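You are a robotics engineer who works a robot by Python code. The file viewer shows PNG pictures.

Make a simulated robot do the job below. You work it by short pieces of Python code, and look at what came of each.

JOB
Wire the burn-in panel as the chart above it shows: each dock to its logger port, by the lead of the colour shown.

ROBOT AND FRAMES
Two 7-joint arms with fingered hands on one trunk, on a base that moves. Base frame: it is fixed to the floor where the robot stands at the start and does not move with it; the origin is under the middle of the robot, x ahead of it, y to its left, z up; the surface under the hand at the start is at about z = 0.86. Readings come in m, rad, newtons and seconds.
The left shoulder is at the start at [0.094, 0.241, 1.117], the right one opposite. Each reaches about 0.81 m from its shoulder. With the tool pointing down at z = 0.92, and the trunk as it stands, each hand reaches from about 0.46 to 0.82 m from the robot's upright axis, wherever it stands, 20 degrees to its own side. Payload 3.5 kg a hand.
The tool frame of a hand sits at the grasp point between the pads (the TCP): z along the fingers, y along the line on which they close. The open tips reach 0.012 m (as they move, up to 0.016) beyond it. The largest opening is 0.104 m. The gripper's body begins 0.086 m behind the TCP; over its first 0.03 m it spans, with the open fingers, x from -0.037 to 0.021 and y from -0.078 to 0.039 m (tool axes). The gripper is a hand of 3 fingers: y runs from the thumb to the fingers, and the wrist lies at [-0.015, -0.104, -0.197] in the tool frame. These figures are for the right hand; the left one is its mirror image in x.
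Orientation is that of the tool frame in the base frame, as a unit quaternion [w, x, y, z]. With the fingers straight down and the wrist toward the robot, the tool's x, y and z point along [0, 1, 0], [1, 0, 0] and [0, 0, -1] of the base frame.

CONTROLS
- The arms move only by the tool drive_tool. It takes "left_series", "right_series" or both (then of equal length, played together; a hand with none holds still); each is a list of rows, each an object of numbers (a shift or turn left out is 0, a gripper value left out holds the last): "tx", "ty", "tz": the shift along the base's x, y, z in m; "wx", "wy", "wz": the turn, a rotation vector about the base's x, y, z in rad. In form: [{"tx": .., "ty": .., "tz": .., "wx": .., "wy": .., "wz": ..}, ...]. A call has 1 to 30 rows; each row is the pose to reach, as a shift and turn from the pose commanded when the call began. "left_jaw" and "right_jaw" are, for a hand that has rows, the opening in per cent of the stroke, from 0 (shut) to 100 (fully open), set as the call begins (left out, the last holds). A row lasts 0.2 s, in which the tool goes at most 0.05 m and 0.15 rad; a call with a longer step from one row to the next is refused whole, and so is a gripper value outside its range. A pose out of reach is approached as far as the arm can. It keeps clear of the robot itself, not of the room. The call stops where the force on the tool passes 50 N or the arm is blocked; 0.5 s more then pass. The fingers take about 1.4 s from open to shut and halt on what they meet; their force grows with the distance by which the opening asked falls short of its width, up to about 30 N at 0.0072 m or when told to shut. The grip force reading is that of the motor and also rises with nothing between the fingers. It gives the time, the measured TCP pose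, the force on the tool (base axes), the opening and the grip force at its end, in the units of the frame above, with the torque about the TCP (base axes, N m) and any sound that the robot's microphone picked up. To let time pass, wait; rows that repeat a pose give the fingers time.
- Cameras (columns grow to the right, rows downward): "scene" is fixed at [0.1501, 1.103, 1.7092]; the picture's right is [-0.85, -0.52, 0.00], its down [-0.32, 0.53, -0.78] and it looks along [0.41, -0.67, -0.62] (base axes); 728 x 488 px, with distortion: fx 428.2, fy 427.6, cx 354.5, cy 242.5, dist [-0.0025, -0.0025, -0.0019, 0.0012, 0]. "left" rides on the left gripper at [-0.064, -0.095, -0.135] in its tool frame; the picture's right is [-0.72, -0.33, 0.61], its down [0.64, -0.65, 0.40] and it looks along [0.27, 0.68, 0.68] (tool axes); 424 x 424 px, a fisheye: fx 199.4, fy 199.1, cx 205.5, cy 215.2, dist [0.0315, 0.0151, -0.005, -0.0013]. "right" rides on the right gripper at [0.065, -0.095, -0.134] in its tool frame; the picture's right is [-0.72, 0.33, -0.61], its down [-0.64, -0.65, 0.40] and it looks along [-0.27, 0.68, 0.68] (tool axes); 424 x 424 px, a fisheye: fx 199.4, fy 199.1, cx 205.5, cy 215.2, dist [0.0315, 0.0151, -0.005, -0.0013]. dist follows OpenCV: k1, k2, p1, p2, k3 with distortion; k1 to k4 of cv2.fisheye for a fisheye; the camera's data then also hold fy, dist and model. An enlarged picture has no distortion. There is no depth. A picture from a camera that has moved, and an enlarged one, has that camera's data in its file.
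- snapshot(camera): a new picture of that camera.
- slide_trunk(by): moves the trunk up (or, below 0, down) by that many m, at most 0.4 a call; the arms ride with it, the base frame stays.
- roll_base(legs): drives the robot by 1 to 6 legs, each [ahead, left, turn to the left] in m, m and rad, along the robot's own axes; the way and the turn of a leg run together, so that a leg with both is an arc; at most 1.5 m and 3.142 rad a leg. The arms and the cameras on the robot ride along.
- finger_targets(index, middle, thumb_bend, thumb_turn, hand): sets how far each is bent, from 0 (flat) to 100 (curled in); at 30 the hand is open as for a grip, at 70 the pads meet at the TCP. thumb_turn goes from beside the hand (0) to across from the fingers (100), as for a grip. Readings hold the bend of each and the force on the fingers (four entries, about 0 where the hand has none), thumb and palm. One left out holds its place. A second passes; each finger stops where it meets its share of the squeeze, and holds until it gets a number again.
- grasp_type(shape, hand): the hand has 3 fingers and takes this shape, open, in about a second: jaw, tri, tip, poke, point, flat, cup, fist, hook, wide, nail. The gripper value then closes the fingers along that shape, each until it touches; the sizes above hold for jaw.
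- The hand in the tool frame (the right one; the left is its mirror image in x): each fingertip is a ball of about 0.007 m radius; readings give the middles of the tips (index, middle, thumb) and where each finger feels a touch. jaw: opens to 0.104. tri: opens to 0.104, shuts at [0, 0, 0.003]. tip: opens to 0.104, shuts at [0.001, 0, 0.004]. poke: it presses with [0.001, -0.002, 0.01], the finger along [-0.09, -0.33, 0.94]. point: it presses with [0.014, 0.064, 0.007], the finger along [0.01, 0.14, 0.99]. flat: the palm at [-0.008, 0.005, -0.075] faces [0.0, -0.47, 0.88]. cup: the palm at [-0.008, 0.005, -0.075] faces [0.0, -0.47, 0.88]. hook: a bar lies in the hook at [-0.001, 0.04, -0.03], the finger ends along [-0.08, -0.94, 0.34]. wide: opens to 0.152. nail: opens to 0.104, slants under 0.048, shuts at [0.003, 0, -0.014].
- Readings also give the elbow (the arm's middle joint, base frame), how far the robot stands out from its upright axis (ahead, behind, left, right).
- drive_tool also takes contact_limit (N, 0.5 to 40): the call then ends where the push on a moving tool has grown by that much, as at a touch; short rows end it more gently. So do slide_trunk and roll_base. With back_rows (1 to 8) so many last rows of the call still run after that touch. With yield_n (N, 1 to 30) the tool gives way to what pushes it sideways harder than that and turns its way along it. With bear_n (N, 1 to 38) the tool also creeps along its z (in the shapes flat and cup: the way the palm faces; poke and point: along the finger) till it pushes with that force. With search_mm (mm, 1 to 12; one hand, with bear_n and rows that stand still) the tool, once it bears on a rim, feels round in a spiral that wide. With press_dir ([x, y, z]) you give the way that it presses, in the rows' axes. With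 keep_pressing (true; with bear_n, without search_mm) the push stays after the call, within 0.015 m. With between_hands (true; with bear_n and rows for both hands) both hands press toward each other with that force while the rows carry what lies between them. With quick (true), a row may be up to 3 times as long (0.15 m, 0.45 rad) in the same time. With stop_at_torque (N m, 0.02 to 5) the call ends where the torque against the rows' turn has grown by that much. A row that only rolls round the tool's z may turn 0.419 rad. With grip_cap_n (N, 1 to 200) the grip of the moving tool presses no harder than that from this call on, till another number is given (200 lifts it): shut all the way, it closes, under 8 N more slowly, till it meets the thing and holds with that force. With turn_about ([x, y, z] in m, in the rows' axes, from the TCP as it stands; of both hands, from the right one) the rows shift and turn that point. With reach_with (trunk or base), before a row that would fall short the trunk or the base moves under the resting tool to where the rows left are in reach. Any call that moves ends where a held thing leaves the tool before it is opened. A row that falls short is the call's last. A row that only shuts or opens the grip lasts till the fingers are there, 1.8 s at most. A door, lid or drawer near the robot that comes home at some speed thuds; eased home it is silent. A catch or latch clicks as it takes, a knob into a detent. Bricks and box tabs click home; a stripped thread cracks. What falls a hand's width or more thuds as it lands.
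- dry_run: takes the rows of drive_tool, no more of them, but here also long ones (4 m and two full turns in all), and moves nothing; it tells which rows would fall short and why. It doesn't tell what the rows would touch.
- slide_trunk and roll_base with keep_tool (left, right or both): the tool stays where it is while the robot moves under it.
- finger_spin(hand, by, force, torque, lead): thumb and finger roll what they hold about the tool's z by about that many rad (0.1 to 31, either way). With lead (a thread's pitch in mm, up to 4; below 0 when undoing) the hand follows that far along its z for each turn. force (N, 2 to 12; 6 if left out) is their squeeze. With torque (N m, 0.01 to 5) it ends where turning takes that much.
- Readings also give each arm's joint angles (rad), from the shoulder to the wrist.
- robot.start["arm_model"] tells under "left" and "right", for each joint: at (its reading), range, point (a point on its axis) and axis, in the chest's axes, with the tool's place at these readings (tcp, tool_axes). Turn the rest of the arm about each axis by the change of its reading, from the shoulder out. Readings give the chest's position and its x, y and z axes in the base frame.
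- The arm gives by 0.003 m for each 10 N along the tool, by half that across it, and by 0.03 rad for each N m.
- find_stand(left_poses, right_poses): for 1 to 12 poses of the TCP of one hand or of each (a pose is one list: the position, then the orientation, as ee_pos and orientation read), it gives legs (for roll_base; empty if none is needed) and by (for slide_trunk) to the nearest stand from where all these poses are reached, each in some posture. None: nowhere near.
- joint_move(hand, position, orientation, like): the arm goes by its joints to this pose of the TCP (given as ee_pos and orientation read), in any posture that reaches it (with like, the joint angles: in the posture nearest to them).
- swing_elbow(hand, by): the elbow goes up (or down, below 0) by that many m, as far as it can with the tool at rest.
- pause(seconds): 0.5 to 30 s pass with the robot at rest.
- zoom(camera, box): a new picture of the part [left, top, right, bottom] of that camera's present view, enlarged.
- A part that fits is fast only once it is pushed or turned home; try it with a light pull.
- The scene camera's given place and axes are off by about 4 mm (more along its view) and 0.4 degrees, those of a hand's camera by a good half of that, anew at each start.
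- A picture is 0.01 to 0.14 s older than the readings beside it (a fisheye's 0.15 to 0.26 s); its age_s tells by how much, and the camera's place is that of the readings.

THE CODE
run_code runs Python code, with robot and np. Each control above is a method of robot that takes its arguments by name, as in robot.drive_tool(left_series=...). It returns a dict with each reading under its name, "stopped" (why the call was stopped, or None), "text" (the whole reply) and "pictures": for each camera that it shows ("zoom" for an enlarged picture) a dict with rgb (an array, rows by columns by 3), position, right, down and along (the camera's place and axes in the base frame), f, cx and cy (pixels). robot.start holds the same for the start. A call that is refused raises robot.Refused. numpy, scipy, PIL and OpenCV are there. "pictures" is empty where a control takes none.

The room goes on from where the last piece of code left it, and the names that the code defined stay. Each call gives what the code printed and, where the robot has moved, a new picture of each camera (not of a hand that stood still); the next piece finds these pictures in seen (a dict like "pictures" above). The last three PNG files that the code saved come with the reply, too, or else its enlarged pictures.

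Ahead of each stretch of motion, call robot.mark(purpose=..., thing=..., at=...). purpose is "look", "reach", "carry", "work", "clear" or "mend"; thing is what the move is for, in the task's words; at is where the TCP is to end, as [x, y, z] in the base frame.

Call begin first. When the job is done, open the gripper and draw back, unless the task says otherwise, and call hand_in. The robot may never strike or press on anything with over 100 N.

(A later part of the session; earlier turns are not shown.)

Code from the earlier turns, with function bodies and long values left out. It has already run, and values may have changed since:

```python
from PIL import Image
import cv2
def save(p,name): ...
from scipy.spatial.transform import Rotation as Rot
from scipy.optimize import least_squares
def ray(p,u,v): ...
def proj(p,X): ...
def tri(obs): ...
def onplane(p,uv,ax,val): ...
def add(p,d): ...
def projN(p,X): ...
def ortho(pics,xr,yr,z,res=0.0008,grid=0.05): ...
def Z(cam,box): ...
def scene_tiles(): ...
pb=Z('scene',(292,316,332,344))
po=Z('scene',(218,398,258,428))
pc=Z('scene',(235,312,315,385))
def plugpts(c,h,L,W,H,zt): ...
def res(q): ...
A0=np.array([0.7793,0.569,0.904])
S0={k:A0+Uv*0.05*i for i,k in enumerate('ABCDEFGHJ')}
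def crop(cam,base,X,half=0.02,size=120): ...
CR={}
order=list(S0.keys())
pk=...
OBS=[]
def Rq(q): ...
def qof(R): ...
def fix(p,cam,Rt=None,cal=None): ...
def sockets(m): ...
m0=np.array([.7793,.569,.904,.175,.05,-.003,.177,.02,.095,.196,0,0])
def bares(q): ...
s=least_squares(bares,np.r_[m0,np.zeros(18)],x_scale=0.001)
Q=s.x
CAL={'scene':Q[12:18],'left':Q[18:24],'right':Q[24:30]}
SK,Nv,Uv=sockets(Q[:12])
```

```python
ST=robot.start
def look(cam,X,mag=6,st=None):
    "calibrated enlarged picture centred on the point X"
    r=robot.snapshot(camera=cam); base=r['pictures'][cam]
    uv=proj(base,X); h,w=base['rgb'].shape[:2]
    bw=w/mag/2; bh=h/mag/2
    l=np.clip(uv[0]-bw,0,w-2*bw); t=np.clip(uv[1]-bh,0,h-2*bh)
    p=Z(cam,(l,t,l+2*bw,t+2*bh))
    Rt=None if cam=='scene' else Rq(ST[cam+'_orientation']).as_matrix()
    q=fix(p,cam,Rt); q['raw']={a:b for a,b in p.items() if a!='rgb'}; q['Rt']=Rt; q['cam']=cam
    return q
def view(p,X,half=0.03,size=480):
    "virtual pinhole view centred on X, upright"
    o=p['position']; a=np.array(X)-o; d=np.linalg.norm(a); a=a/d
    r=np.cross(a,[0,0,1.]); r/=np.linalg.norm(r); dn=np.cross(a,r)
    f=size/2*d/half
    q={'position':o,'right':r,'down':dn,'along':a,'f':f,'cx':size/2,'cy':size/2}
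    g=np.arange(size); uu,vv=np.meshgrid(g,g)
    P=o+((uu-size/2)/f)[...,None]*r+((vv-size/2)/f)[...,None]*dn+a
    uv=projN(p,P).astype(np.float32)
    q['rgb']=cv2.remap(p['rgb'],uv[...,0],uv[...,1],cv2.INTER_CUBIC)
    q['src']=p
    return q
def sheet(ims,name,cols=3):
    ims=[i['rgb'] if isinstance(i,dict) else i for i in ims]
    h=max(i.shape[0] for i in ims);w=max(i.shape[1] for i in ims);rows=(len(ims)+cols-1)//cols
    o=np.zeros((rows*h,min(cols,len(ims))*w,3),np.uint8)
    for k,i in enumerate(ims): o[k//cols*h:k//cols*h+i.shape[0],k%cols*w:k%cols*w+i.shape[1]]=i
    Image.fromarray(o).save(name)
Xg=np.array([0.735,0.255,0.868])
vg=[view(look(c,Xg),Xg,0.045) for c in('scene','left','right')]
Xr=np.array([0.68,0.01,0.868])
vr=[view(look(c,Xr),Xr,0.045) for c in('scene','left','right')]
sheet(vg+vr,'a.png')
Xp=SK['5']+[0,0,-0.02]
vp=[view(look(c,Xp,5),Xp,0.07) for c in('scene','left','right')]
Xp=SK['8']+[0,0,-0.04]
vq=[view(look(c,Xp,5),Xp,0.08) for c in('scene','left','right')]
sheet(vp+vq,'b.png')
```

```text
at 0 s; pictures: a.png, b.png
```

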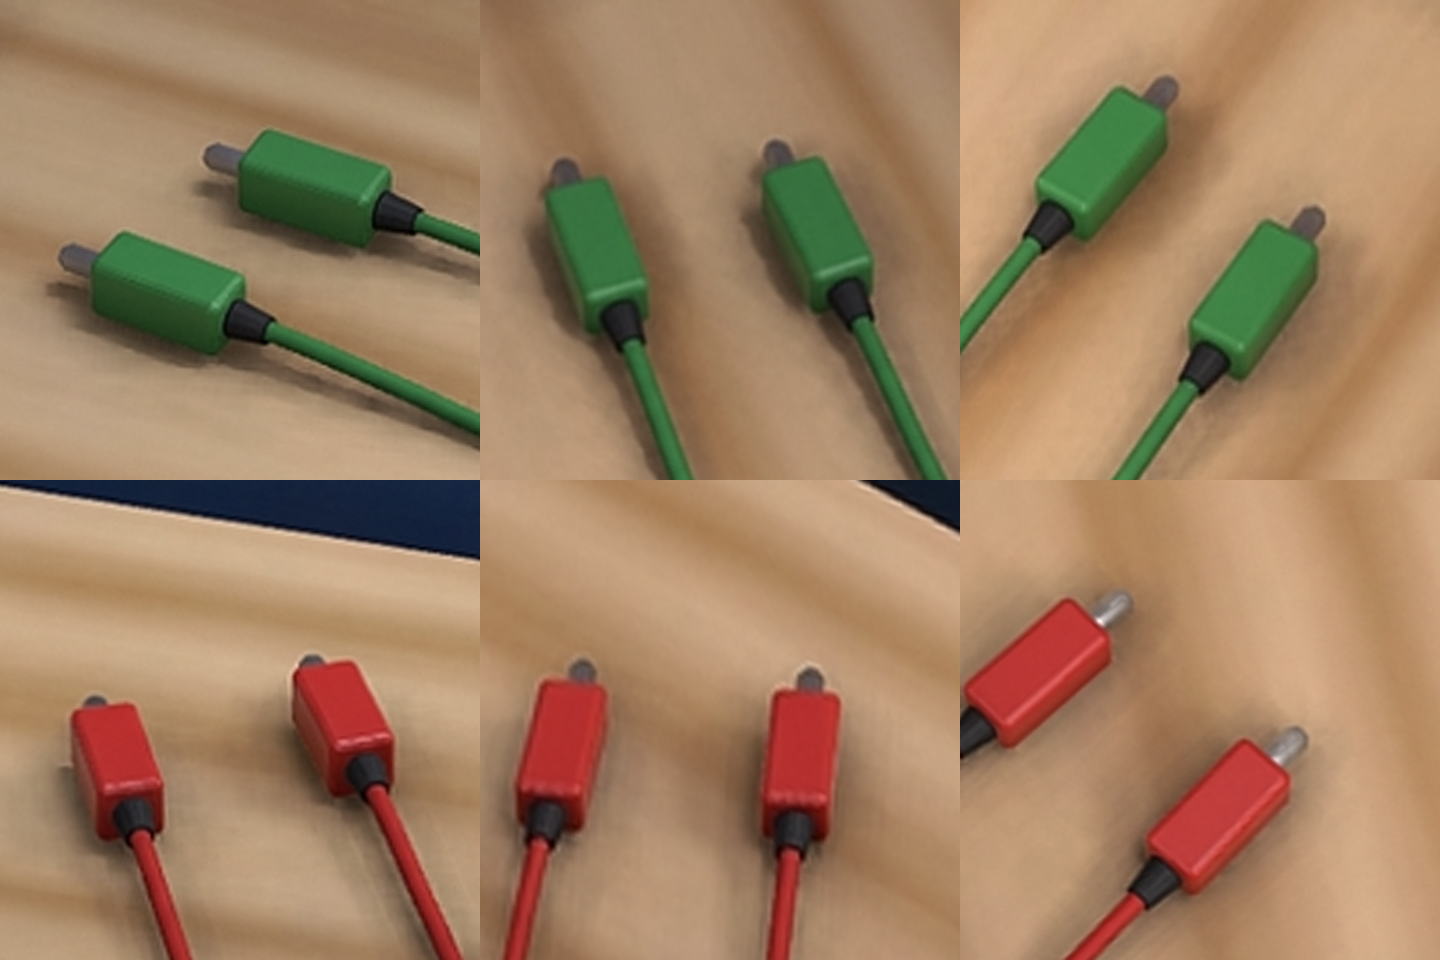

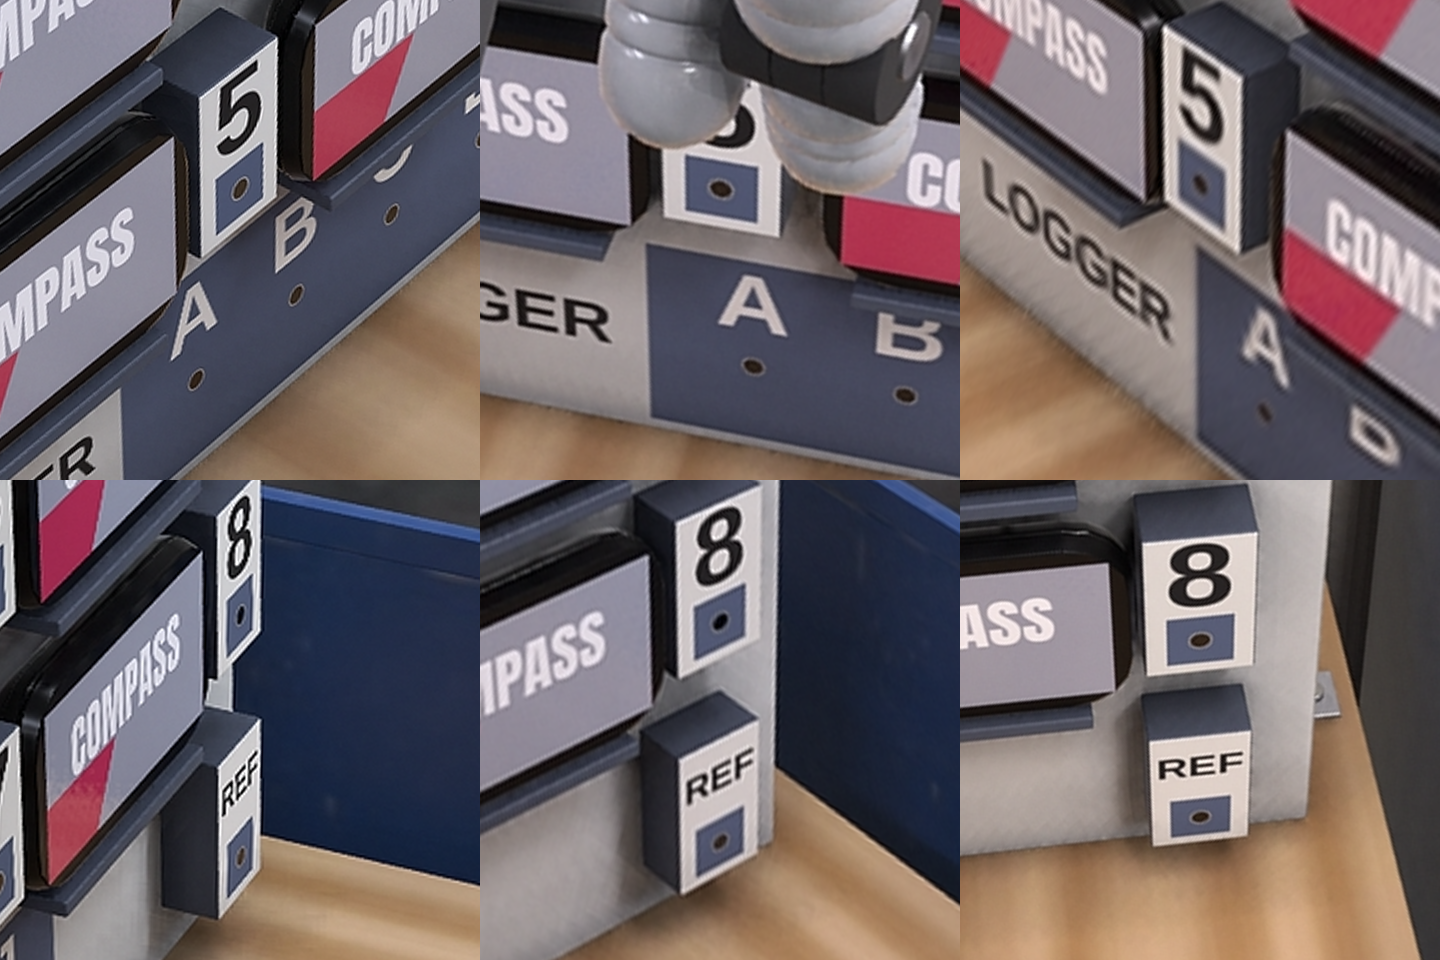

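```python
def pan(X): X=np.array(X)-SK['A']; return np.array([X@Uv,-X@Nv,X[2]])
print('ledge',pan(tri([(vp[0],(330,208)),(vp[1],(373,309))])[0]),pan(tri([(vq[1],(160,275)),(vq[2],(133,244))])[0]))
print('panel foot',tri([(vq[1],(295,362)),(vq[2],(347,336))]))
from scipy.spatial import ConvexHull
from scipy import ndimage as ndi
PD=dict(L=0.027,W=0.012,r=0.0015,PL=0.0095,BL=0.009)
_sph=np.array([[i,j,k] for i in(-1,0,1) for j in(-1,0,1) for k in(-1,0,1) if(i,j,k)!=(0,0,0)],float);_sph/=np.linalg.norm(_sph,axis=1)[:,None]
def bodypts(L=None,W=None):
    L=L or PD['L'];W=W or PD['W'];r=PD['r']
    c=np.array([[i*(L/2-r),j*(W/2-r),k*(W/2-r)] for i in(-1,1) for j in(-1,1) for k in(-1,1)])
    return (c[:,None]+r*_sph[None]).reshape(-1,3)
_t=np.linspace(0,2*np.pi,16,endpoint=False)
def ring(x,r): return np.stack([np.full(16,x),r*np.cos(_t),r*np.sin(_t)],1)
def parts():
    h=PD['L']/2
    return [bodypts(),np.vstack([ring(h,.0024),ring(h+PD['PL']-.002,.0024),ring(h+PD['PL'],.001)]),np.vstack([ring(-h,.0035),ring(-h-PD['BL'],.0024)])]
def drawplug(v,c,R,im=None):
    im=v['rgb'].copy() if im is None else im
    for P,col in zip(parts(),[(0,255,255),(255,0,255),(255,255,0)]):
        uv=projN(v,c+P@R.T); h=uv[ConvexHull(uv).vertices]
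        cv2.polylines(im,[np.round(h*16).astype(np.int32)],True,col,1,cv2.LINE_AA,4)
    return im
def cmask(rgb,col):
    hsv=cv2.cvtColor(cv2.GaussianBlur(rgb,(0,0),1.2),cv2.COLOR_RGB2HSV).astype(int);H,S,V=hsv[...,0]*2,hsv[...,1],hsv[...,2]
    m={'green':(H>85)&(H<165)&(S>70)&(V>35),'red':((H>345)|(H<9))&(S>140)&(V>70),'blue':(H>205)&(H<240)&(S>125)&(V>70),
       'purple':(H>250)&(H<295)&(S>95)&(V>55),'pink':(H>310)&(H<355)&(S>55)&(S<170)&(V>105),'orange':(H>12)&(H<34)&(S>175)&(V>100),
       'yellow':(H>41)&(H<62)&(S>140)&(V>90),'white':(S<42)&(V>135),'brown':(H>5)&(H<27)&(S>65)&(S<165)&(V>45)&(V<150)}[col]
    return m
def blob(v,col,X):
    m=cmask(v['rgb'],col).astype(np.uint8)
    mm=v['f']/np.linalg.norm(X-v['position'])*0.001
    k=lambda d: cv2.getStructuringElement(cv2.MORPH_ELLIPSE,(int(d*mm)|1,)*2)
    m=cv2.morphologyEx(m,cv2.MORPH_CLOSE,k(1.5)); m=ndi.binary_fill_holes(m).astype(np.uint8)
    core=cv2.morphologyEx(m,cv2.MORPH_OPEN,k(6))
    lab,n=ndi.label(core)
    if n==0: return None
    uv=proj(v,X); cs=np.array(ndi.center_of_mass(core,lab,range(1,n+1)))[:,::-1]
    i=np.argmin(np.linalg.norm(cs-uv,axis=1))+1
    m=(m&cv2.dilate((lab==i).astype(np.uint8),k(3))).astype(np.uint8)
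    c=max(cv2.findContours(m,cv2.RETR_EXTERNAL,cv2.CHAIN_APPROX_NONE)[0],key=len)[:,0].astype(float)
    return c,cs[i-1],mm
def hulld(uv,pts):
    eq=ConvexHull(uv).equations
    return (pts@eq[:,:2].T+eq[:,2]).max(1)
ZT=0.8635
def fitflat(vs,col,X,h,freez=False,dims=False):
    X=np.array(X,float);bs=[blob(v,col,X) for v in vs]
    hs=[]
    for c,cen,mm in bs:
        hull=ConvexHull(c);d=(c@hull.equations[:,:2].T+hull.equations[:,2]).max(1)
        hs.append(c[d>-0.35*mm][::2])
    X0=onplane(vs[0],bs[0][1],2,ZT+0.006)
    def pose(q): return np.array([q[0],q[1],q[3] if freez else ZT+0.006]),Rot.from_euler('z',q[2]).as_matrix()
    def r(q):
        c,R=pose(q);P=bodypts(*(q[4:6] if dims else ()))
        return np.concatenate([(hulld(projN(v,c+P@R.T),pts)+0.5)/b[2] for v,pts,b in zip(vs,hs,bs)]+[[(q[3]-ZT-0.006)*1,(q[4]-.027),(q[5]-.012)]])
    s=least_squares(r,[X0[0],X0[1],h,ZT+0.006,.027,.012],loss='soft_l1',f_scale=0.3,x_scale=[.001,.001,.05,.001,.001,.001])
    c,R=pose(s.x)
    return c,s.x[2],np.sqrt(np.mean(s.fun**2)),s.x[4:6],[drawplug(v,c,R) for v in vs]
ims=[]
for col,X,h in [('green',(0.735,0.272),0),('green',(0.73,0.232),0),('red',(0.69,0.028),-.9),('red',(0.66,-0.005),-.9),('purple',(0.583,0.027),-1.1),('pink',(0.598,0.372),1.6)]:
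    X=np.array([*X,0.869]);vs=[view(look(c,X),X,0.03,240) for c in('scene','left','right')]
    o=fitflat(vs,col,X,h,True,True);print(col,o[:4]);ims+=o[4]
sheet(ims,'a.png',6)
```

```text
ledge [0.036  0.0235 0.0585] [0.4943 0.0234 0.0589]
panel foot (array([0.8864, 0.0059, 0.8658]), array([0.0005, 0.0005]))
green (array([0.7347, 0.2788, 0.8717]), np.float64(0.08214105840392445), np.float64(0.3512233563130345), array([0.0268, 0.0122]))
green (array([0.7298, 0.2379, 0.8719]), np.float64(0.13502755190731236), np.float64(0.38734722900804824), array([0.0268, 0.0121]))
red (array([0.6909, 0.0397, 0.8724]), np.float64(-0.9137810356716806), np.float64(0.5498110445255078), array([0.0266, 0.012 ]))
red (array([0.6596, 0.0086, 0.8721]), np.float64(-0.8510094159896422), np.float64(0.5570202009657937), array([0.0265, 0.0121]))
purple (array([0.5834, 0.0412, 0.8727]), np.float64(-1.0557587206720738), np.float64(0.41667312224518743), array([0.0266, 0.0113]))
pink (array([0.6005, 0.3781, 0.8718]), np.float64(1.5713307327824217), np.float64(0.2972446959799788), array([0.0275, 0.0123]))
at 0 s; pictures: a.png
```

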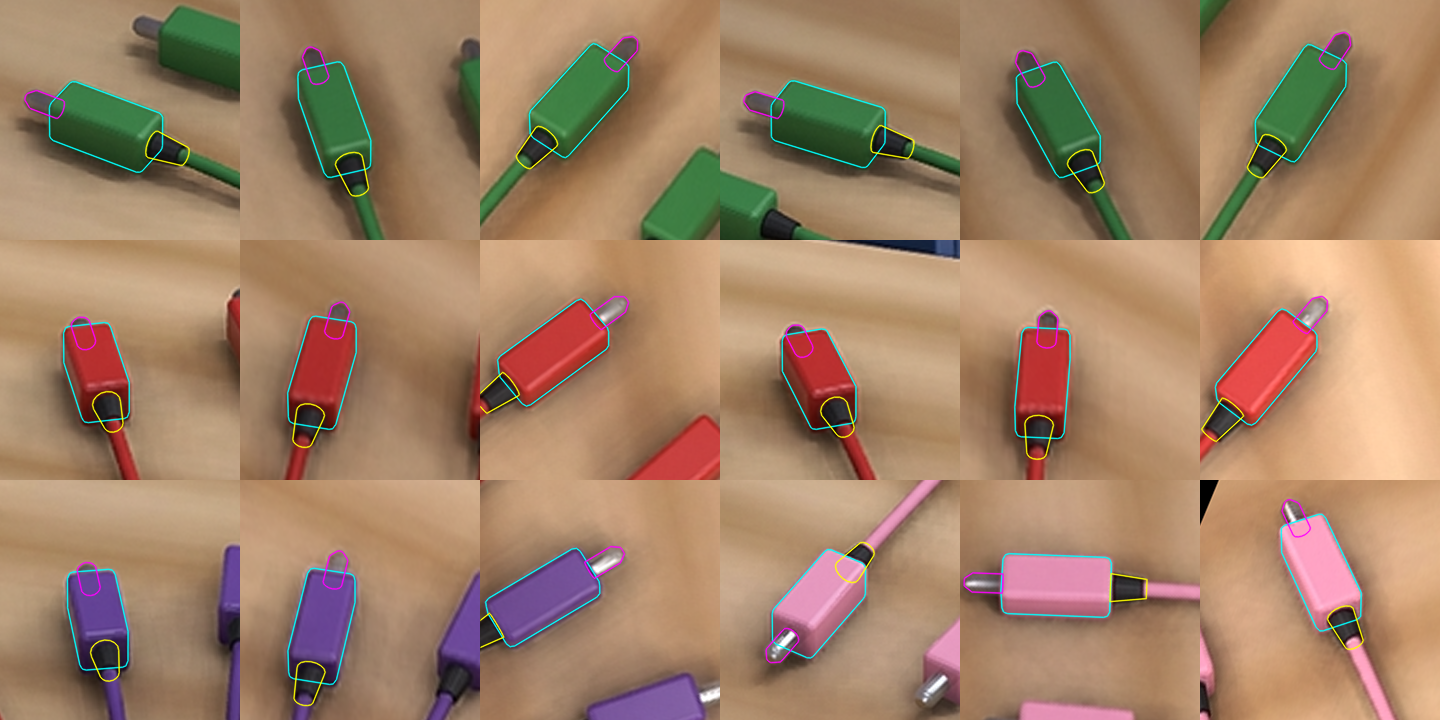

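```python
ZT=0.866
PLG={}
ims=[]
for name,X,h in [('green1',(0.735,0.278),0),('green2',(0.73,0.238),0),('red1',(0.69,0.04),-.9),('red2',(0.66,0.008),-.9),('purple1',(0.583,0.041),-1.1),('purple2',(0.553,0.015),-1.2),('pink1',(0.60,0.378),1.6),('pink2',(0.558,0.372),1.6),
  ('white1',(0.678,0.2),-.4),('white2',(0.65,0.163),-.5),('blue1',(0.636,0.562),-1.9),('blue2',(0.594,0.567),-1.8),('orange1',(0.633,0.826),1.7),('orange2',(0.597,0.818),1.7),('yellow1',(0.57,0.668),-1),('yellow2',(0.533,0.648),-.9),('brown1',(0.481,0.603),-1.9),('brown2',(0.44,0.618),-1.9)]:
    X=np.array([*X,0.872]);vs=[view(look('scene',X),X,0.028,240)]
    try:
        o=fitflat(vs,name[:-1],X,h);PLG[name]=(o[0],o[1]);print(name,o[0],round(np.degrees(o[1]),1),round(o[2],2),pan(o[0]));ims+=o[4]
    except Exception as e: print(name,e);ims.append(vs[0]['rgb'])
sheet(ims,'a.png',6)
AM=robot.start['arm_model']
def fk(side,q,full=False):
    m=AM[side];R=np.eye(3);t=np.zeros(3);P=[];Ax=[]
    for i in range(7):
        a=np.array(m['axis'][i]);a=a/np.linalg.norm(a);p=np.array(m['point'][i])
        P.append(R@p+t);Ax.append(R@a)
        Ri=Rot.from_rotvec(a*(q[i]-m['at'][i])).as_matrix()
        t=R@(p-Ri@p)+t;R=R@Ri
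    x=R@np.array(m['tcp'])+t;Rt=R@np.array(m['tool_axes']).T
    return (x,Rt,np.array(P),np.array(Ax)) if full else (x,Rt)
for sd in('left','right'):
    x,Rt,P,Ax=fk(sd,ST[sd+'_joint angles'],True);C=np.array(ST['chest axes']).T
    print(C@x+ST['chest position'],(C@Rt).round(2),P@C.T+ST['chest position'])
    x,Rt,P,Ax=fk(sd,np.zeros(7),True);print('zero',x,Rt.round(2),P,Ax.round(2))
```

```text
green1 [0.7344 0.279  0.872 ] 4.8 0.22 [ 0.2789  0.1014 -0.0326]
green2 [0.7296 0.2381 0.872 ] 7.6 0.2 [ 0.3184  0.1133 -0.0326]
red1 [0.6909 0.0396 0.872 ] -52.6 0.77 [ 0.5072  0.1859 -0.0326]
red2 [0.6592 0.0087 0.872 ] -49.1 0.83 [ 0.532   0.2225 -0.0326]
purple1 [0.5833 0.0414 0.872 ] -61.9 0.78 [ 0.4866  0.2916 -0.0326]
purple2 [0.5532 0.0172 0.872 ] -72.1 0.51 [ 0.5052  0.3254 -0.0326]
pink1 [0.6005 0.378  0.872 ] 89.7 0.3 [ 0.1581  0.216  -0.0326]
pink2 [0.5597 0.3716 0.872 ] 86.0 0.26 [ 0.1573  0.2573 -0.0326]
white1 [0.6765 0.2032 0.872 ] -25.7 1.18 [ 0.3435  0.1716 -0.0326]
white2 [0.6489 0.1662 0.872 ] -29.4 0.75 [ 0.3752  0.2052 -0.0326]
blue1 [0.6359 0.5593 0.872 ] -114.4 0.19 [-0.0142  0.1496 -0.0326]
blue2 [0.5941 0.5666 0.872 ] -104.4 0.21 [-0.0287  0.1894 -0.0326]
orange1 [0.6339 0.8272 0.872 ] 100.1 0.24 [-0.2783  0.1048 -0.0326]
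orange2 [0.5979 0.8195 0.872 ] 100.6 0.23 [-0.2771  0.1416 -0.0326]
yellow1 [0.5699 0.6677 0.872 ] -63.2 0.48 [-0.1324  0.1956 -0.0326]
yellow2 [0.5338 0.6478 0.872 ] -53.9 0.55 [-0.1191  0.2346 -0.0326]
brown1 [0.4815 0.6027 0.872 ] -113.8 1.51 [-0.0838  0.294  -0.0326]
brown2 [0.4414 0.6204 0.872 ] -112.6 1.18 [-0.1082  0.3304 -0.0326]
[0.3976 0.4234 1.3212] [[-0.  1. -0.]
 [ 1.  0. -0.]
 [-0. -0. -1.]] [[0.0946 0.1734 1.1161]
 [0.0946 0.2404 1.1161]
 [0.1138 0.3191 1.1562]
 [0.1698 0.4888 1.2724]
 [0.2116 0.4914 1.3562]
 [0.2933 0.4384 1.5185]
 [0.3263 0.4384 1.4745]]
zero [-0.0153  0.2255 -0.8004] [[-0.   0.8 -0.6]
 [ 1.   0.   0. ]
 [ 0.  -0.6 -0.8]] [[ 0.02    0.1735  0.    ]
 [ 0.02    0.2405  0.    ]
 [ 0.02    0.2405 -0.0904]
 [ 0.0487  0.2405 -0.3016]
 [ 0.02    0.2406 -0.3908]
 [ 0.0199  0.2406 -0.58  ]
 [ 0.0199  0.2406 -0.635 ]] [[ 0. -1.  0.]
 [ 1.  0. -0.]
 [-0. -0.  1.]
 [-0. -1.  0.]
 [ 0. -0.  1.]
 [ 0. -1. -0.]
 [-0. -0.  1.]]
[ 0.5597 -0.0356  1.3002] [[ 0.  1. -0.]
 [ 1. -0.  0.]
 [ 0. -0. -1.]] [[ 0.0946 -0.1736  1.1161]
 [ 0.0946 -0.2406  1.1161]
 [ 0.1722 -0.2321  1.1617]
 [ 0.3415 -0.1924  1.285 ]
 [ 0.3956 -0.1554  1.3518]
 [ 0.4556 -0.0506  1.4976]
 [ 0.4885 -0.0507  1.4536]]
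zero [-0.0153 -0.2253 -0.8004] [[-0.   0.8 -0.6]
 [ 1.   0.   0. ]
 [ 0.  -0.6 -0.8]] [[ 0.02   -0.1735  0.    ]
 [ 0.02   -0.2405  0.    ]
 [ 0.02   -0.2405 -0.0904]
 [ 0.0487 -0.2406 -0.3016]
 [ 0.02   -0.2405 -0.3907]
 [ 0.02   -0.2405 -0.58  ]
 [ 0.0199 -0.2405 -0.635 ]] [[ 0. -1.  0.]
 [-1.  0.  0.]
 [-0.  0. -1.]
 [-0. -1. -0.]
 [-0.  0. -1.]
 [ 0. -1. -0.]
 [-0.  0. -1.]]
at 0 s; pictures: a.png
```

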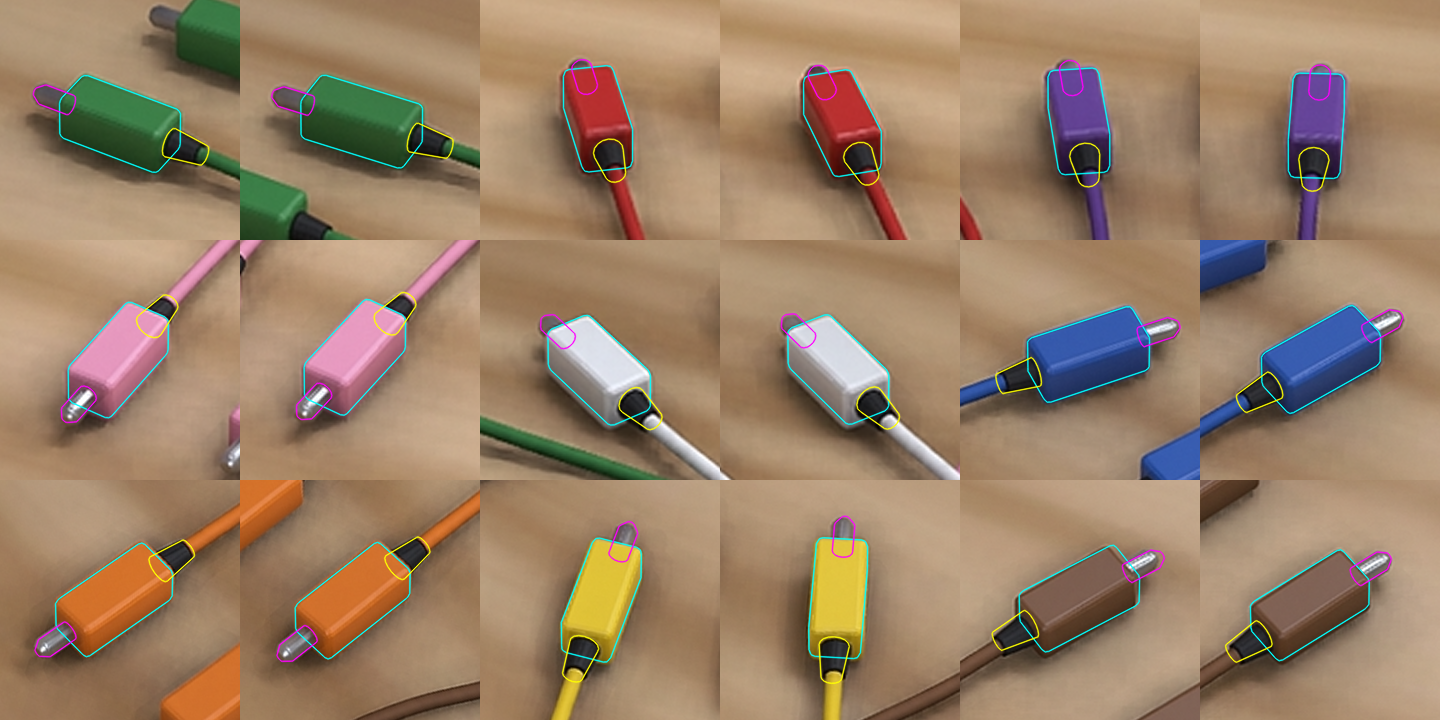

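```python
PD['BL']=0.008
def rodr(a,t):
    K=np.array([[0,-a[2],a[1]],[a[2],0,-a[0]],[-a[1],a[0],0]]);return np.eye(3)+np.sin(t)*K+(1-np.cos(t))*K@K
ZM={}
for sd in AM:
    x,Rt,P,Ax=fk(sd,np.zeros(7),True);ZM[sd]=(x,Rt,P,Ax/np.linalg.norm(Ax,axis=1)[:,None],np.array(AM[sd]['range']))
def fk2(sd,q):
    x0,R0,P0,A0_,_=ZM[sd];R=np.eye(3);t=np.zeros(3);P=np.zeros((7,3));A=np.zeros((7,3))
    for i in range(7):
        P[i]=R@P0[i]+t;A[i]=R@A0_[i];Ri=rodr(A0_[i],q[i]);t=R@(P0[i]-Ri@P0[i])+t;R=R@Ri
    return R@x0+t,R@R0,P,A
def rv(R): return Rot.from_matrix(R).as_rotvec()
def ik(sd,x,R,q0,chest,it=40,pull=0.0):
    cp,C=chest;x=C.T@(x-cp);R=C.T@R;q=np.array(q0,float);rg=ZM[sd][4];mid=rg.mean(1);hw=(rg[:,1]-rg[:,0])/2
    for k in range(it):
        xe,Re,P,A=fk2(sd,q);e=np.r_[x-xe,0.25*rv(R@Re.T)]
        J=np.vstack([np.cross(A,xe-P).T,0.25*A.T]);Ji=J.T@np.linalg.inv(J@J.T+1e-4*np.eye(6))
        dq=Ji@e
        if pull and k<it-6: dq+=(np.eye(7)-Ji@J)@(-pull*((q-mid)/hw)**3)
        dq*=min(1,0.4/(np.abs(dq).max()+1e-9));q=np.clip(q+dq,rg[:,0],rg[:,1])
        if not pull and np.linalg.norm(e)<1e-4: break
    xe,Re,P,A=fk2(sd,q);e=np.r_[x-xe,0.25*rv(R@Re.T)]
    return q,np.linalg.norm(e),P@C.T+cp
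def toolR(h,a,sd,typ):
    "tool axes for a plug with heading h, hand leaning by a"
    f=np.array([np.cos(h),np.sin(h),0]);l=np.array([-np.sin(h),np.cos(h),0])
    z=f*np.sin(a)-np.array([0,0,np.cos(a)]);y=l*(1 if (sd=='right')==(typ=='N') else -1)
    return np.stack([np.cross(y,z),y,z],1)
YAW=Q[3]
def chest_at(s,D,zc=1.24,pitch=0.12,head=None,dx=0.06):
    hd=YAW if head is None else head
    p=SK['A']+Uv*s-Nv*D;Rz=Rot.from_euler('z',hd).as_matrix()
    return np.array([p[0],p[1],0])+Rz@np.array([dx,0,zc]),Rz@Rot.from_euler('y',pitch).as_matrix()
def best(sd,x,R,chest):
    out=[]
    for q0 in ([0.5,0.6,-0.3,1.4,0,0,0],[0.5,0.6,-0.3,1.4,1.3,-1,0],[0.5,0.6,-0.3,1.4,-1.3,1,0],[0.5,.6,-.3,1.4,1.3,1,-1.3],[0.5,.6,-.3,1.4,-1.3,-1,1.3]):
        q0=np.array(q0)*([1,1,1,1,1,1,1])
        q,e,P=ik(sd,x,R,q0,chest,25,0.3);rg=ZM[sd][4]
        mg=np.minimum(q-rg[:,0],rg[:,1]-q);mg[3]-=0.35
        if e<0.002: out.append((mg.min(),q,P))
    return max(out,key=lambda o:o[0]) if out else None
import time;t0=time.time()
a=np.radians(38)
PORT={'red':('C','1'),'orange':('A','2'),'yellow':('G','3'),'green':('E','4'),'blue':('B','5'),'purple':('F','6'),'white':('D','7'),'pink':('J','8'),'brown':('H','R')}
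ss=[-0.2,-0.05,0.1,0.25,0.4]
print('stands',ss)
for col in PORT:
    c,h=PLG[col+'1']
    for sd in('left','right'):
        for typ in 'NF':
            row=[]
            for s_ in ss:
                ch=chest_at(s_,0.76)
                b1=best(sd,c,toolR(h,a,sd,typ),ch);b2=best(sd,SK[PORT[col][0]]-Nv*0.017,toolR(YAW,a,sd,typ),ch)
                row.append('%5s/%5s'%tuple('--' if b is None else '%.2f'%b[0] for b in(b1,b2)))
            print(col.ljust(7),sd.ljust(5),typ,' | '.join(row))
print(time.time()-t0)
```

```text
stands [-0.2, -0.05, 0.1, 0.25, 0.4]
red     left  N    --/   -- |    --/   -- |    --/   -- |    --/ 0.05 |    --/   --
red     left  F    --/   -- |    --/   -- |    --/   -- |    --/   -- |  0.25/ 0.33
red     right N -0.04/   -- |  0.79/ 0.05 |  0.44/   -- |  0.36/   -- |  0.55/   --
red     right F    --/ 0.33 |    --/   -- |  0.24/   -- |    --/   -- |    --/   --
orange  left  N  0.02/   -- |  0.59/   -- |  0.79/ 0.02 |  0.57/   -- |    --/   --
orange  left  F    --/   -- |    --/   -- |    --/   -- |    --/ 0.24 |    --/ 0.32
orange  right N    --/-0.09 |    --/-0.19 |    --/   -- |    --/   -- |    --/   --
orange  right F  0.38/ 0.00 |    --/   -- |    --/   -- |    --/   -- |    --/   --
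yellow  left  N    --/   -- |    --/   -- |    --/   -- |    --/   -- |    --/ 0.03
yellow  left  F  0.43/   -- |  0.40/   -- |  0.43/   -- |  0.73/   -- |  0.31/   --
yellow  right N  0.43/   -- |    --/   -- |    --/-0.07 |    --/   -- |    --/   --
yellow  right F    --/-0.09 |    --/ 0.35 |    --/-0.02 |    --/   -- |    --/   --
green   left  N    --/   -- |    --/   -- |    --/   -- |  0.53/-0.19 |  0.75/-0.10
green   left  F    --/   -- |    --/   -- |    --/   -- |    --/   -- |  0.43/ 0.02
green   right N    --/   -- |  0.64/   -- |  0.87/ 0.01 |  0.72/   -- |  0.20/   --
green   right F  0.54/ 0.32 |  0.37/ 0.23 |  0.49/   -- |    --/   -- |    --/   --
blue    left  N    --/   -- |    --/   -- |    --/-0.19 |    --/-0.09 |    --/   --
blue    left  F    --/   -- |  0.16/   -- |  0.30/   -- |    --/ 0.01 |    --/ 0.35
blue    right N -0.06/   -- |    --/ 0.02 |    --/   -- |    --/   -- |    --/   --
blue    right F    --/ 0.24 |    --/   -- |    --/   -- |    --/   -- |    --/   --
purple  left  N    --/   -- |    --/   -- |    --/   -- |    --/   -- |  0.53/ 0.05
purple  left  F    --/   -- |    --/   -- |    --/   -- |  0.03/   -- |  0.36/   --
purple  right N  0.86/   -- |  0.31/   -- |  0.04/ 0.05 |  0.04/   -- |  0.31/   --
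purple  right F  0.15/ 0.21 |  0.32/ 0.33 |  0.16/   -- |  0.10/   -- |    --/   --
white   left  N    --/   -- |    --/   -- |    --/   -- |  0.45/ 0.02 |  0.73/   --
white   left  F    --/   -- |    --/   -- |    --/   -- |  0.13/   -- |  0.33/ 0.24
white   right N  0.73/   -- |  0.57/-0.08 |  0.39/   -- |  0.48/   -- |  0.38/   --
white   right F  0.49/ 0.35 |  0.38/-0.01 |  0.27/   -- |    --/   -- |    --/   --
pink    left  N    --/   -- |    --/   -- |    --/   -- |  0.33/   -- |  0.36/   --
pink    left  F    --/   -- |    --/   -- |    --/   -- |    --/   -- |    --/   --
pink    right N    --/   -- |    --/   -- |    --/   -- |    --/ 0.05 |    --/   --
pink    right F  0.66/   -- |  0.39/ 0.22 |  0.38/ 0.32 |  0.43/   -- |  0.02/   --
brown   left  N    --/   -- |    --/   -- |  0.02/   -- |    --/   -- |    --/-0.19
brown   left  F  0.58/   -- |  0.51/   -- |  0.57/   -- |  0.80/   -- |    --/   --
brown   right N  0.04/   -- |    --/   -- |    --/   -- |    --/ 0.01 |    --/   --
brown   right F    --/   -- |    --/ 0.32 |    --/ 0.23 |    --/   -- |    --/   --
18.651306867599487
at 0 s; pictures: none, as the robot has not moved
```

```python
s1=fix(Z('scene',(330,280,640,488)),'scene');l1=fix(Z('left',(200,170,424,394)),'left',Rq(ST['left_orientation']).as_matrix());r1=fix(Z('right',(0,230,194,424)),'right',Rq(ST['right_orientation']).as_matrix())
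```

```text
at 0 s; pictures: 173_zoom.png, 174_zoom.png, 175_zoom.png
```

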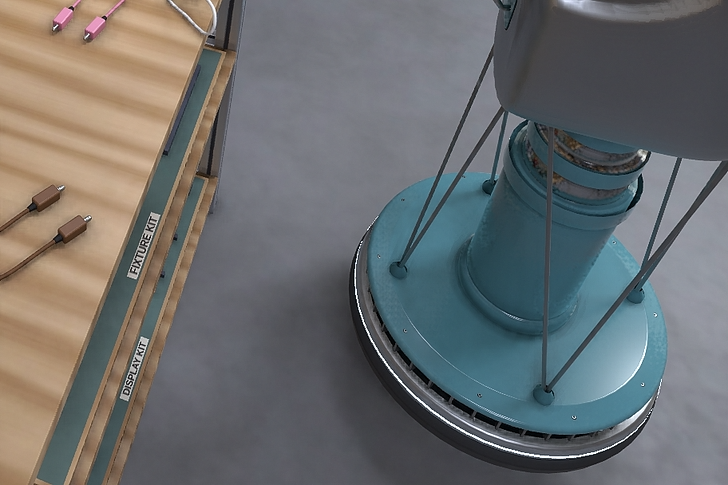

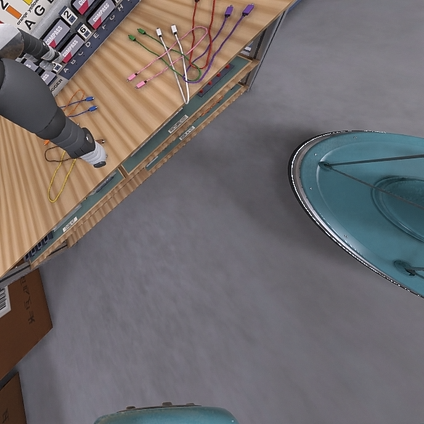

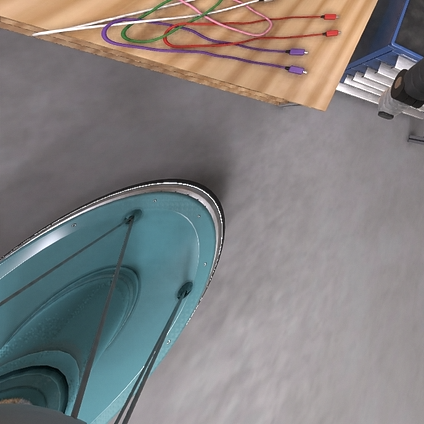

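```python
for p,uv in[(r1,(327,110)),(r1,(100,50)),(s1,(36,484)),(s1,(190,80))]: print(pan(onplane(p,uv,2,ZT)))
print(pan([0,0,0]))
def table(cols,ss,D,zc,pitch,dx,a=np.radians(38)):
  print('stands',ss)
  for col in cols:
    c,h=PLG[col+'1']
    for sd in('left','right'):
        for typ in 'NF':
            row=[];ok=False
            for s_ in ss:
                ch=chest_at(s_,D,zc,pitch,None,dx)
                b1=best(sd,c,toolR(h,a,sd,typ),ch);b2=best(sd,SK[PORT[col][0]]-Nv*0.017,toolR(YAW,a,sd,typ),ch)
                row.append('%5s/%5s'%tuple('--' if b is None else '%.2f'%b[0] for b in(b1,b2)))
            print(col.ljust(7),sd.ljust(5),typ,' | '.join(row))
table(PORT,[-0.15,0,0.1,0.2,0.3,0.4],0.665,1.21,0.15,0.065)
```

```text
[ 0.6063  0.3783 -0.0386]
[ 0.2494  0.387  -0.0386]
[-0.3318  0.3862 -0.0386]
[ 0.1234  0.3839 -0.0386]
[ 0.4257  0.8732 -0.9046]
stands [-0.15, 0, 0.1, 0.2, 0.3, 0.4]
red     left  N    --/   -- |    --/ 0.43 |    --/ 0.74 |    --/ 0.73 |  0.20/ 0.75 |  0.57/ 0.88
red     left  F    --/   -- |    --/   -- |    --/ 0.00 |    --/ 0.39 |  0.07/ 0.46 |  0.26/ 0.37
red     right N  0.74/ 0.80 |  0.21/ 0.73 |  0.01/ 0.73 | -0.08/ 0.42 | -0.04/   -- |  0.13/   --
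red     right F  0.56/ 0.47 |  0.24/ 0.38 |  0.14/   -- |  0.14/   -- |  0.10/   -- |  0.00/   --
orange  left  N  0.28/ 0.24 |  0.40/ 0.73 |  0.38/ 0.73 |  0.47/ 0.75 |  0.69/ 0.88 |  0.72/ 0.56
orange  left  F    --/   -- |    --/ 0.00 |    --/ 0.38 |    --/ 0.46 |    --/ 0.38 |    --/ 0.50
orange  right N    --/ 0.72 |    --/ 0.73 |    --/ 0.42 |    --/   -- |    --/   -- |    --/   --
orange  right F  0.42/ 0.44 |    --/ 0.00 |    --/   -- |    --/   -- |    --/   -- |    --/   --
yellow  left  N  0.77/   -- |  0.63/   -- |  0.47/   -- |  0.27/ 0.43 |    --/ 0.74 |    --/ 0.73
yellow  left  F  0.11/   -- | -0.05/   -- | -0.00/   -- |  0.17/   -- |  0.45/ 0.01 |  0.87/ 0.39
yellow  right N  0.20/ 0.28 |    --/ 0.89 |    --/ 0.75 |    --/ 0.73 |    --/ 0.73 |    --/ 0.41
yellow  right F    --/ 0.57 |    --/ 0.38 |    --/ 0.45 |    --/ 0.38 |    --/   -- |    --/   --
green   left  N    --/   -- |    --/   -- |  0.30/ 0.43 |  0.63/ 0.74 |  0.48/ 0.73 |  0.41/ 0.75
green   left  F    --/   -- |    --/   -- |    --/   -- |    --/ 0.01 |  0.23/ 0.39 |  0.35/ 0.46
green   right N  0.81/ 0.76 |  0.43/ 0.75 |  0.33/ 0.73 |  0.35/ 0.73 |  0.49/ 0.42 |  0.44/   --
green   right F  0.38/ 0.42 |  0.32/ 0.45 |  0.32/ 0.38 |  0.29/   -- |    --/   -- |    --/   --
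blue    left  N    --/   -- |    --/ 0.59 |    --/ 0.77 |    --/ 0.72 |    --/ 0.81 |    --/ 0.75
blue    left  F  0.48/   -- |  0.66/   -- |  0.65/ 0.22 |  0.77/ 0.44 |  0.73/ 0.47 |  0.17/ 0.43
blue    right N  0.06/ 0.75 |    --/ 0.77 |    --/ 0.58 |    --/ 0.23 |    --/   -- |    --/   --
blue    right F    --/ 0.46 |    --/ 0.22 |    --/   -- |    --/   -- |    --/   -- |    --/   --
purple  left  N    --/   -- |    --/   -- |    --/ 0.24 |  0.01/ 0.59 |  0.40/ 0.77 |  0.52/ 0.73
purple  left  F    --/   -- |    --/   -- |    --/   -- |    --/   -- |  0.14/ 0.22 |  0.04/ 0.44
purple  right N  0.33/ 0.57 | -0.14/ 0.80 | -0.32/ 0.72 |    --/ 0.77 | -0.24/ 0.58 | -0.01/ 0.23
purple  right F  0.39/ 0.49 |  0.12/ 0.47 |  0.09/ 0.44 |  0.17/ 0.21 |  0.18/   -- |  0.10/   --
white   left  N    --/   -- |    --/ 0.24 |  0.21/ 0.59 |  0.53/ 0.77 |  0.53/ 0.72 |  0.43/ 0.81
white   left  F    --/   -- |    --/   -- |    --/   -- |    --/ 0.22 |  0.27/ 0.44 |  0.15/ 0.47
white   right N  0.40/ 0.88 |  0.04/ 0.72 | -0.05/ 0.77 | -0.02/ 0.58 |  0.14/ 0.23 |  0.41/   --
white   right F  0.31/ 0.38 |  0.18/ 0.44 |  0.20/ 0.21 |  0.16/   -- |  0.05/   -- |    --/   --
pink    left  N    --/   -- |    --/   -- |  0.02/   -- |  0.17/   -- |  0.11/ 0.43 | -0.06/ 0.74
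pink    left  F    --/   -- |    --/   -- |    --/   -- |    --/   -- |  0.02/   -- |  0.09/ 0.02
pink    right N  0.29/   -- |  0.54/ 0.58 |  0.67/ 0.89 |  0.69/ 0.75 |  0.36/ 0.73 |    --/ 0.72
pink    right F  0.12/ 0.75 | -0.08/ 0.49 | -0.05/ 0.38 |  0.10/ 0.45 |  0.33/ 0.37 |  0.08/   --
brown   left  N  0.30/   -- |  0.30/   -- |  0.23/   -- |  0.13/ 0.25 |  0.16/ 0.59 |  0.20/ 0.77
brown   left  F  0.15/   -- |  0.04/   -- |  0.11/   -- |  0.31/   -- |  0.62/   -- |  0.63/ 0.23
brown   right N    --/   -- |    --/ 0.76 |    --/ 0.80 |    --/ 0.72 |    --/ 0.77 |    --/ 0.57
brown   right F  0.20/ 0.65 |    --/ 0.42 |    --/ 0.47 |    --/ 0.44 |    --/ 0.21 |    --/   --
at 0 s; pictures: none, as the robot has not moved
```

```python
from scipy.spatial.transform import Slerp
def upd(r):
    global ST
    ST={**ST,**{k:v for k,v in r.items() if k not in('pictures',)}}
    return r
def pose(sd): return np.array(ST[sd+'_ee_pos']),Rq(ST[sd+'_orientation']).as_matrix()
def chest(): return np.array(ST['chest position']),np.array(ST['chest axes']).T
def show(sd,r=None):
    x,R=pose(sd)
    print(sd,'t',ST['t'],'stop:',ST['stopped'],'| tcp',x,'pan',pan(x),'F',ST[sd+'_contact_force'],'w',ST[sd+'_width'],'grip',ST[sd+'_grip_force'],'\n   q',ST[sd+'_joint angles'],'elbow',ST[sd+'_elbow'])
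    for l in ST['text'].split('\n'):
        if any(w in l.lower() for w in('sound','click','thud','heard','short','left the')) and 'travel' not in l: print('   !',l)
def P3(s,d,z): p=SK['A']+Uv*s-Nv*d; p[2]=z; return p
def plan(x0,R0,wps,v=0.036,w=0.12,rnd=0.03,n=None,nmin=2):
    "poses along a rounded path through the waypoints, eased at both ends"
    X=[np.array(x0)]+[np.array(p[0],float) for p in wps];Rs=Rot.from_matrix([R0]+[p[1] for p in wps])
    seg=[max(np.linalg.norm(X[i+1]-X[i])/v,(Rs[i+1]*Rs[i].inv()).magnitude()/w,1e-3) for i in range(len(wps))]
    T=np.r_[0,np.cumsum(seg)];tt=np.linspace(0,T[-1],400)
    XX=np.stack([np.interp(tt,T,np.array(X)[:,k]) for k in range(3)],1);RR=Slerp(T,Rs)(tt)
    if rnd and len(wps)>1:
        sg=min(rnd/v/2,min(seg[0],seg[-1])/2.5)/(tt[1]-tt[0]);k=int(4*sg)+1;k=min(k,399)
        ext=np.vstack([2*XX[0]-XX[k:0:-1],XX,2*XX[-1]-XX[-2:-k-2:-1]]);XX=ndi.gaussian_filter1d(ext,max(sg,0.1),axis=0)[k:-k]
    L=T[-1];N=n or max(nmin,int(np.ceil(L+2)))
    sp=np.ones(N);sp[0]=0.45;sp[-1]=0.3
    if N>3: sp[-2]=0.65;sp[1]=0.85
    f=np.cumsum(sp)/sp.sum();idx=np.round(f*399).astype(int)
    return [(XX[i],RR[int(i)].as_matrix()) for i in idx]
def rows(ps,x0,R0):
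    o=[]
    for x,R in ps:
        t=x-x0;w=rv(R@R0.T);o.append(dict(tx=float(t[0]),ty=float(t[1]),tz=float(t[2]),wx=float(w[0]),wy=float(w[1]),wz=float(w[2])))
    return o
def go(sd,wps,jaw=None,dry=False,v=0.036,w=0.12,rnd=0.03,n=None,**kw):
    x0,R0=pose(sd);ps=plan(x0,R0,wps,v,w,rnd,n);a={sd+'_series':rows(ps,x0,R0)}
    if dry: r=robot.dry_run(**a);print(len(ps),'rows:',r['text']);return ps
    if jaw is not None: a[sd+'_jaw']=jaw
    r=upd(robot.drive_tool(**a,**kw));show(sd);return r
def track(sd,ps,ch=None,q=None,pull=0.1):
    q=np.array(ST[sd+'_joint angles'] if q is None else q);ch=ch or chest();rg=ZM[sd][4];out=[]
    for x,R in ps:
        q,e,P=ik(sd,x,R,q,ch,10,pull);out.append((e,np.minimum(q-rg[:,0],rg[:,1]-q).min(),P[3][2]))
    out=np.array(out);print('  track: err %.4f margin %.2f (end %.2f) elbow z min %.3f'%(out[:,0].max(),out[:,1].min(),out[-1,1],out[:,2].min()),q.round(2));return q
robot.mark(purpose='reach',thing='plug of the green lead',at=[float(v) for v in PLG['green1'][0]])
r=upd(robot.slide_trunk(by=0.09,keep_tool='both'));print(r['text'])
r=upd(robot.grasp_type(shape='tip',hand='left'));print(r['text'])
```

```text
t: 2.1
left_ee_pos: [0.3972, 0.4234, 1.321]
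left_orientation: [0.0, 0.707, 0.707, 0.0]
left_contact_force: [-0.2, 0.7, -0.7]
left_wrist_torque: [-0.04, 0.0, 0.01]
left_width: 0.1035
left_grip_force: 0.0
left_shape: jaw
left_bend: [30.0, 30.0, 30.0, 97.0]
left_finger forces: [0.0, 0.0, 0.0, 0.1, 0.0, 0.0]
left_fingertips: [[-0.0059, 0.0581, 0.0028], [0.0112, 0.059, 0.0038], [0.0008, -0.0585, 0.0024]]
left_joint angles: [2.71, 1.265, -1.669, 1.665, 1.709, -1.815, 0.412]
left_elbow: [0.1298, 0.5213, 1.3062]
right_ee_pos: [0.559, -0.0352, 1.3001]
right_orientation: [-0.001, 0.707, 0.707, 0.001]
right_contact_force: [0.9, -0.3, -0.5]
right_wrist_torque: [-0.02, 0.0, -0.01]
right_width: 0.1036
right_grip_force: 0.0
right_shape: jaw
right_bend: [30.0, 30.0, 30.0, 97.0]
right_finger forces: [0.0, 0.0, 0.0, 0.1, 0.0, 0.0]
right_fingertips: [[0.0065, 0.0586, 0.003], [-0.0114, 0.0593, 0.0037], [0.0002, -0.0596, 0.0012]]
right_joint angles: [1.953, 0.014, -0.827, 1.121, 0.843, -1.977, 0.798]
right_elbow: [0.3509, -0.2212, 1.3043]
trunk travel left (down, up): [-0.305, 0.449]
robot x, y, heading: [-0.0015, -0.0001, 0.001]
stands out: [0.635, 0.24, 0.581, 0.306]
chest position: [0.0452, 0.0008, 1.211]
chest axes: [[0.9923, 0.0, -0.124], [0.0, 1.0, 0.0], [0.124, 0.0, 0.9923]]
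t: 3.0
left_ee_pos: [0.3965, 0.4233, 1.3211]
left_orientation: [0.0, 0.707, 0.707, 0.0]
left_contact_force: [0.1, -0.3, -0.1]
left_wrist_torque: [-0.01, 0.02, -0.04]
left_width: 0.1027
left_grip_force: 0.0
left_shape: tip
left_bend: [31.0, 92.0, 30.0, 97.0]
left_finger forces: [0.0, 0.1, 0.1, 0.1, 0.1, 0.0]
left_fingertips: [[-0.0005, 0.0576, 0.0027], [0.0087, -0.0033, -0.0459], [0.0008, -0.0585, 0.0024]]
left_joint angles: [2.712, 1.265, -1.669, 1.665, 1.709, -1.815, 0.412]
left_elbow: [0.13, 0.5224, 1.3098]
right_ee_pos: [0.5586, -0.0351, 1.3006]
right_orientation: [-0.001, 0.707, 0.707, 0.001]
right_contact_force: [0.6, 0.9, 0.4]
right_wrist_torque: [0.0, 0.02, 0.03]
right_width: 0.1036
right_grip_force: 0.0
right_shape: jaw
right_bend: [30.0, 30.0, 30.0, 97.0]
right_finger forces: [0.1, 0.0, 0.0, 0.0, 0.0, 0.0]
right_fingertips: [[0.0065, 0.0586, 0.003], [-0.0114, 0.0593, 0.0037], [0.0002, -0.0596, 0.0012]]
right_joint angles: [1.955, 0.014, -0.827, 1.119, 0.843, -1.977, 0.798]
right_elbow: [0.3524, -0.2232, 1.3009]
trunk travel left (down, up): [-0.305, 0.449]
robot x, y, heading: [-0.0015, -0.0001, 0.001]
stands out: [0.635, 0.24, 0.581, 0.306]
chest position: [0.045, 0.0007, 1.2111]
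chest axes: [[0.9923, 0.0, -0.1238], [0.0, 1.0, 0.0], [0.1238, 0.0, 0.9923]]
at 3 s; pictures: scene
```

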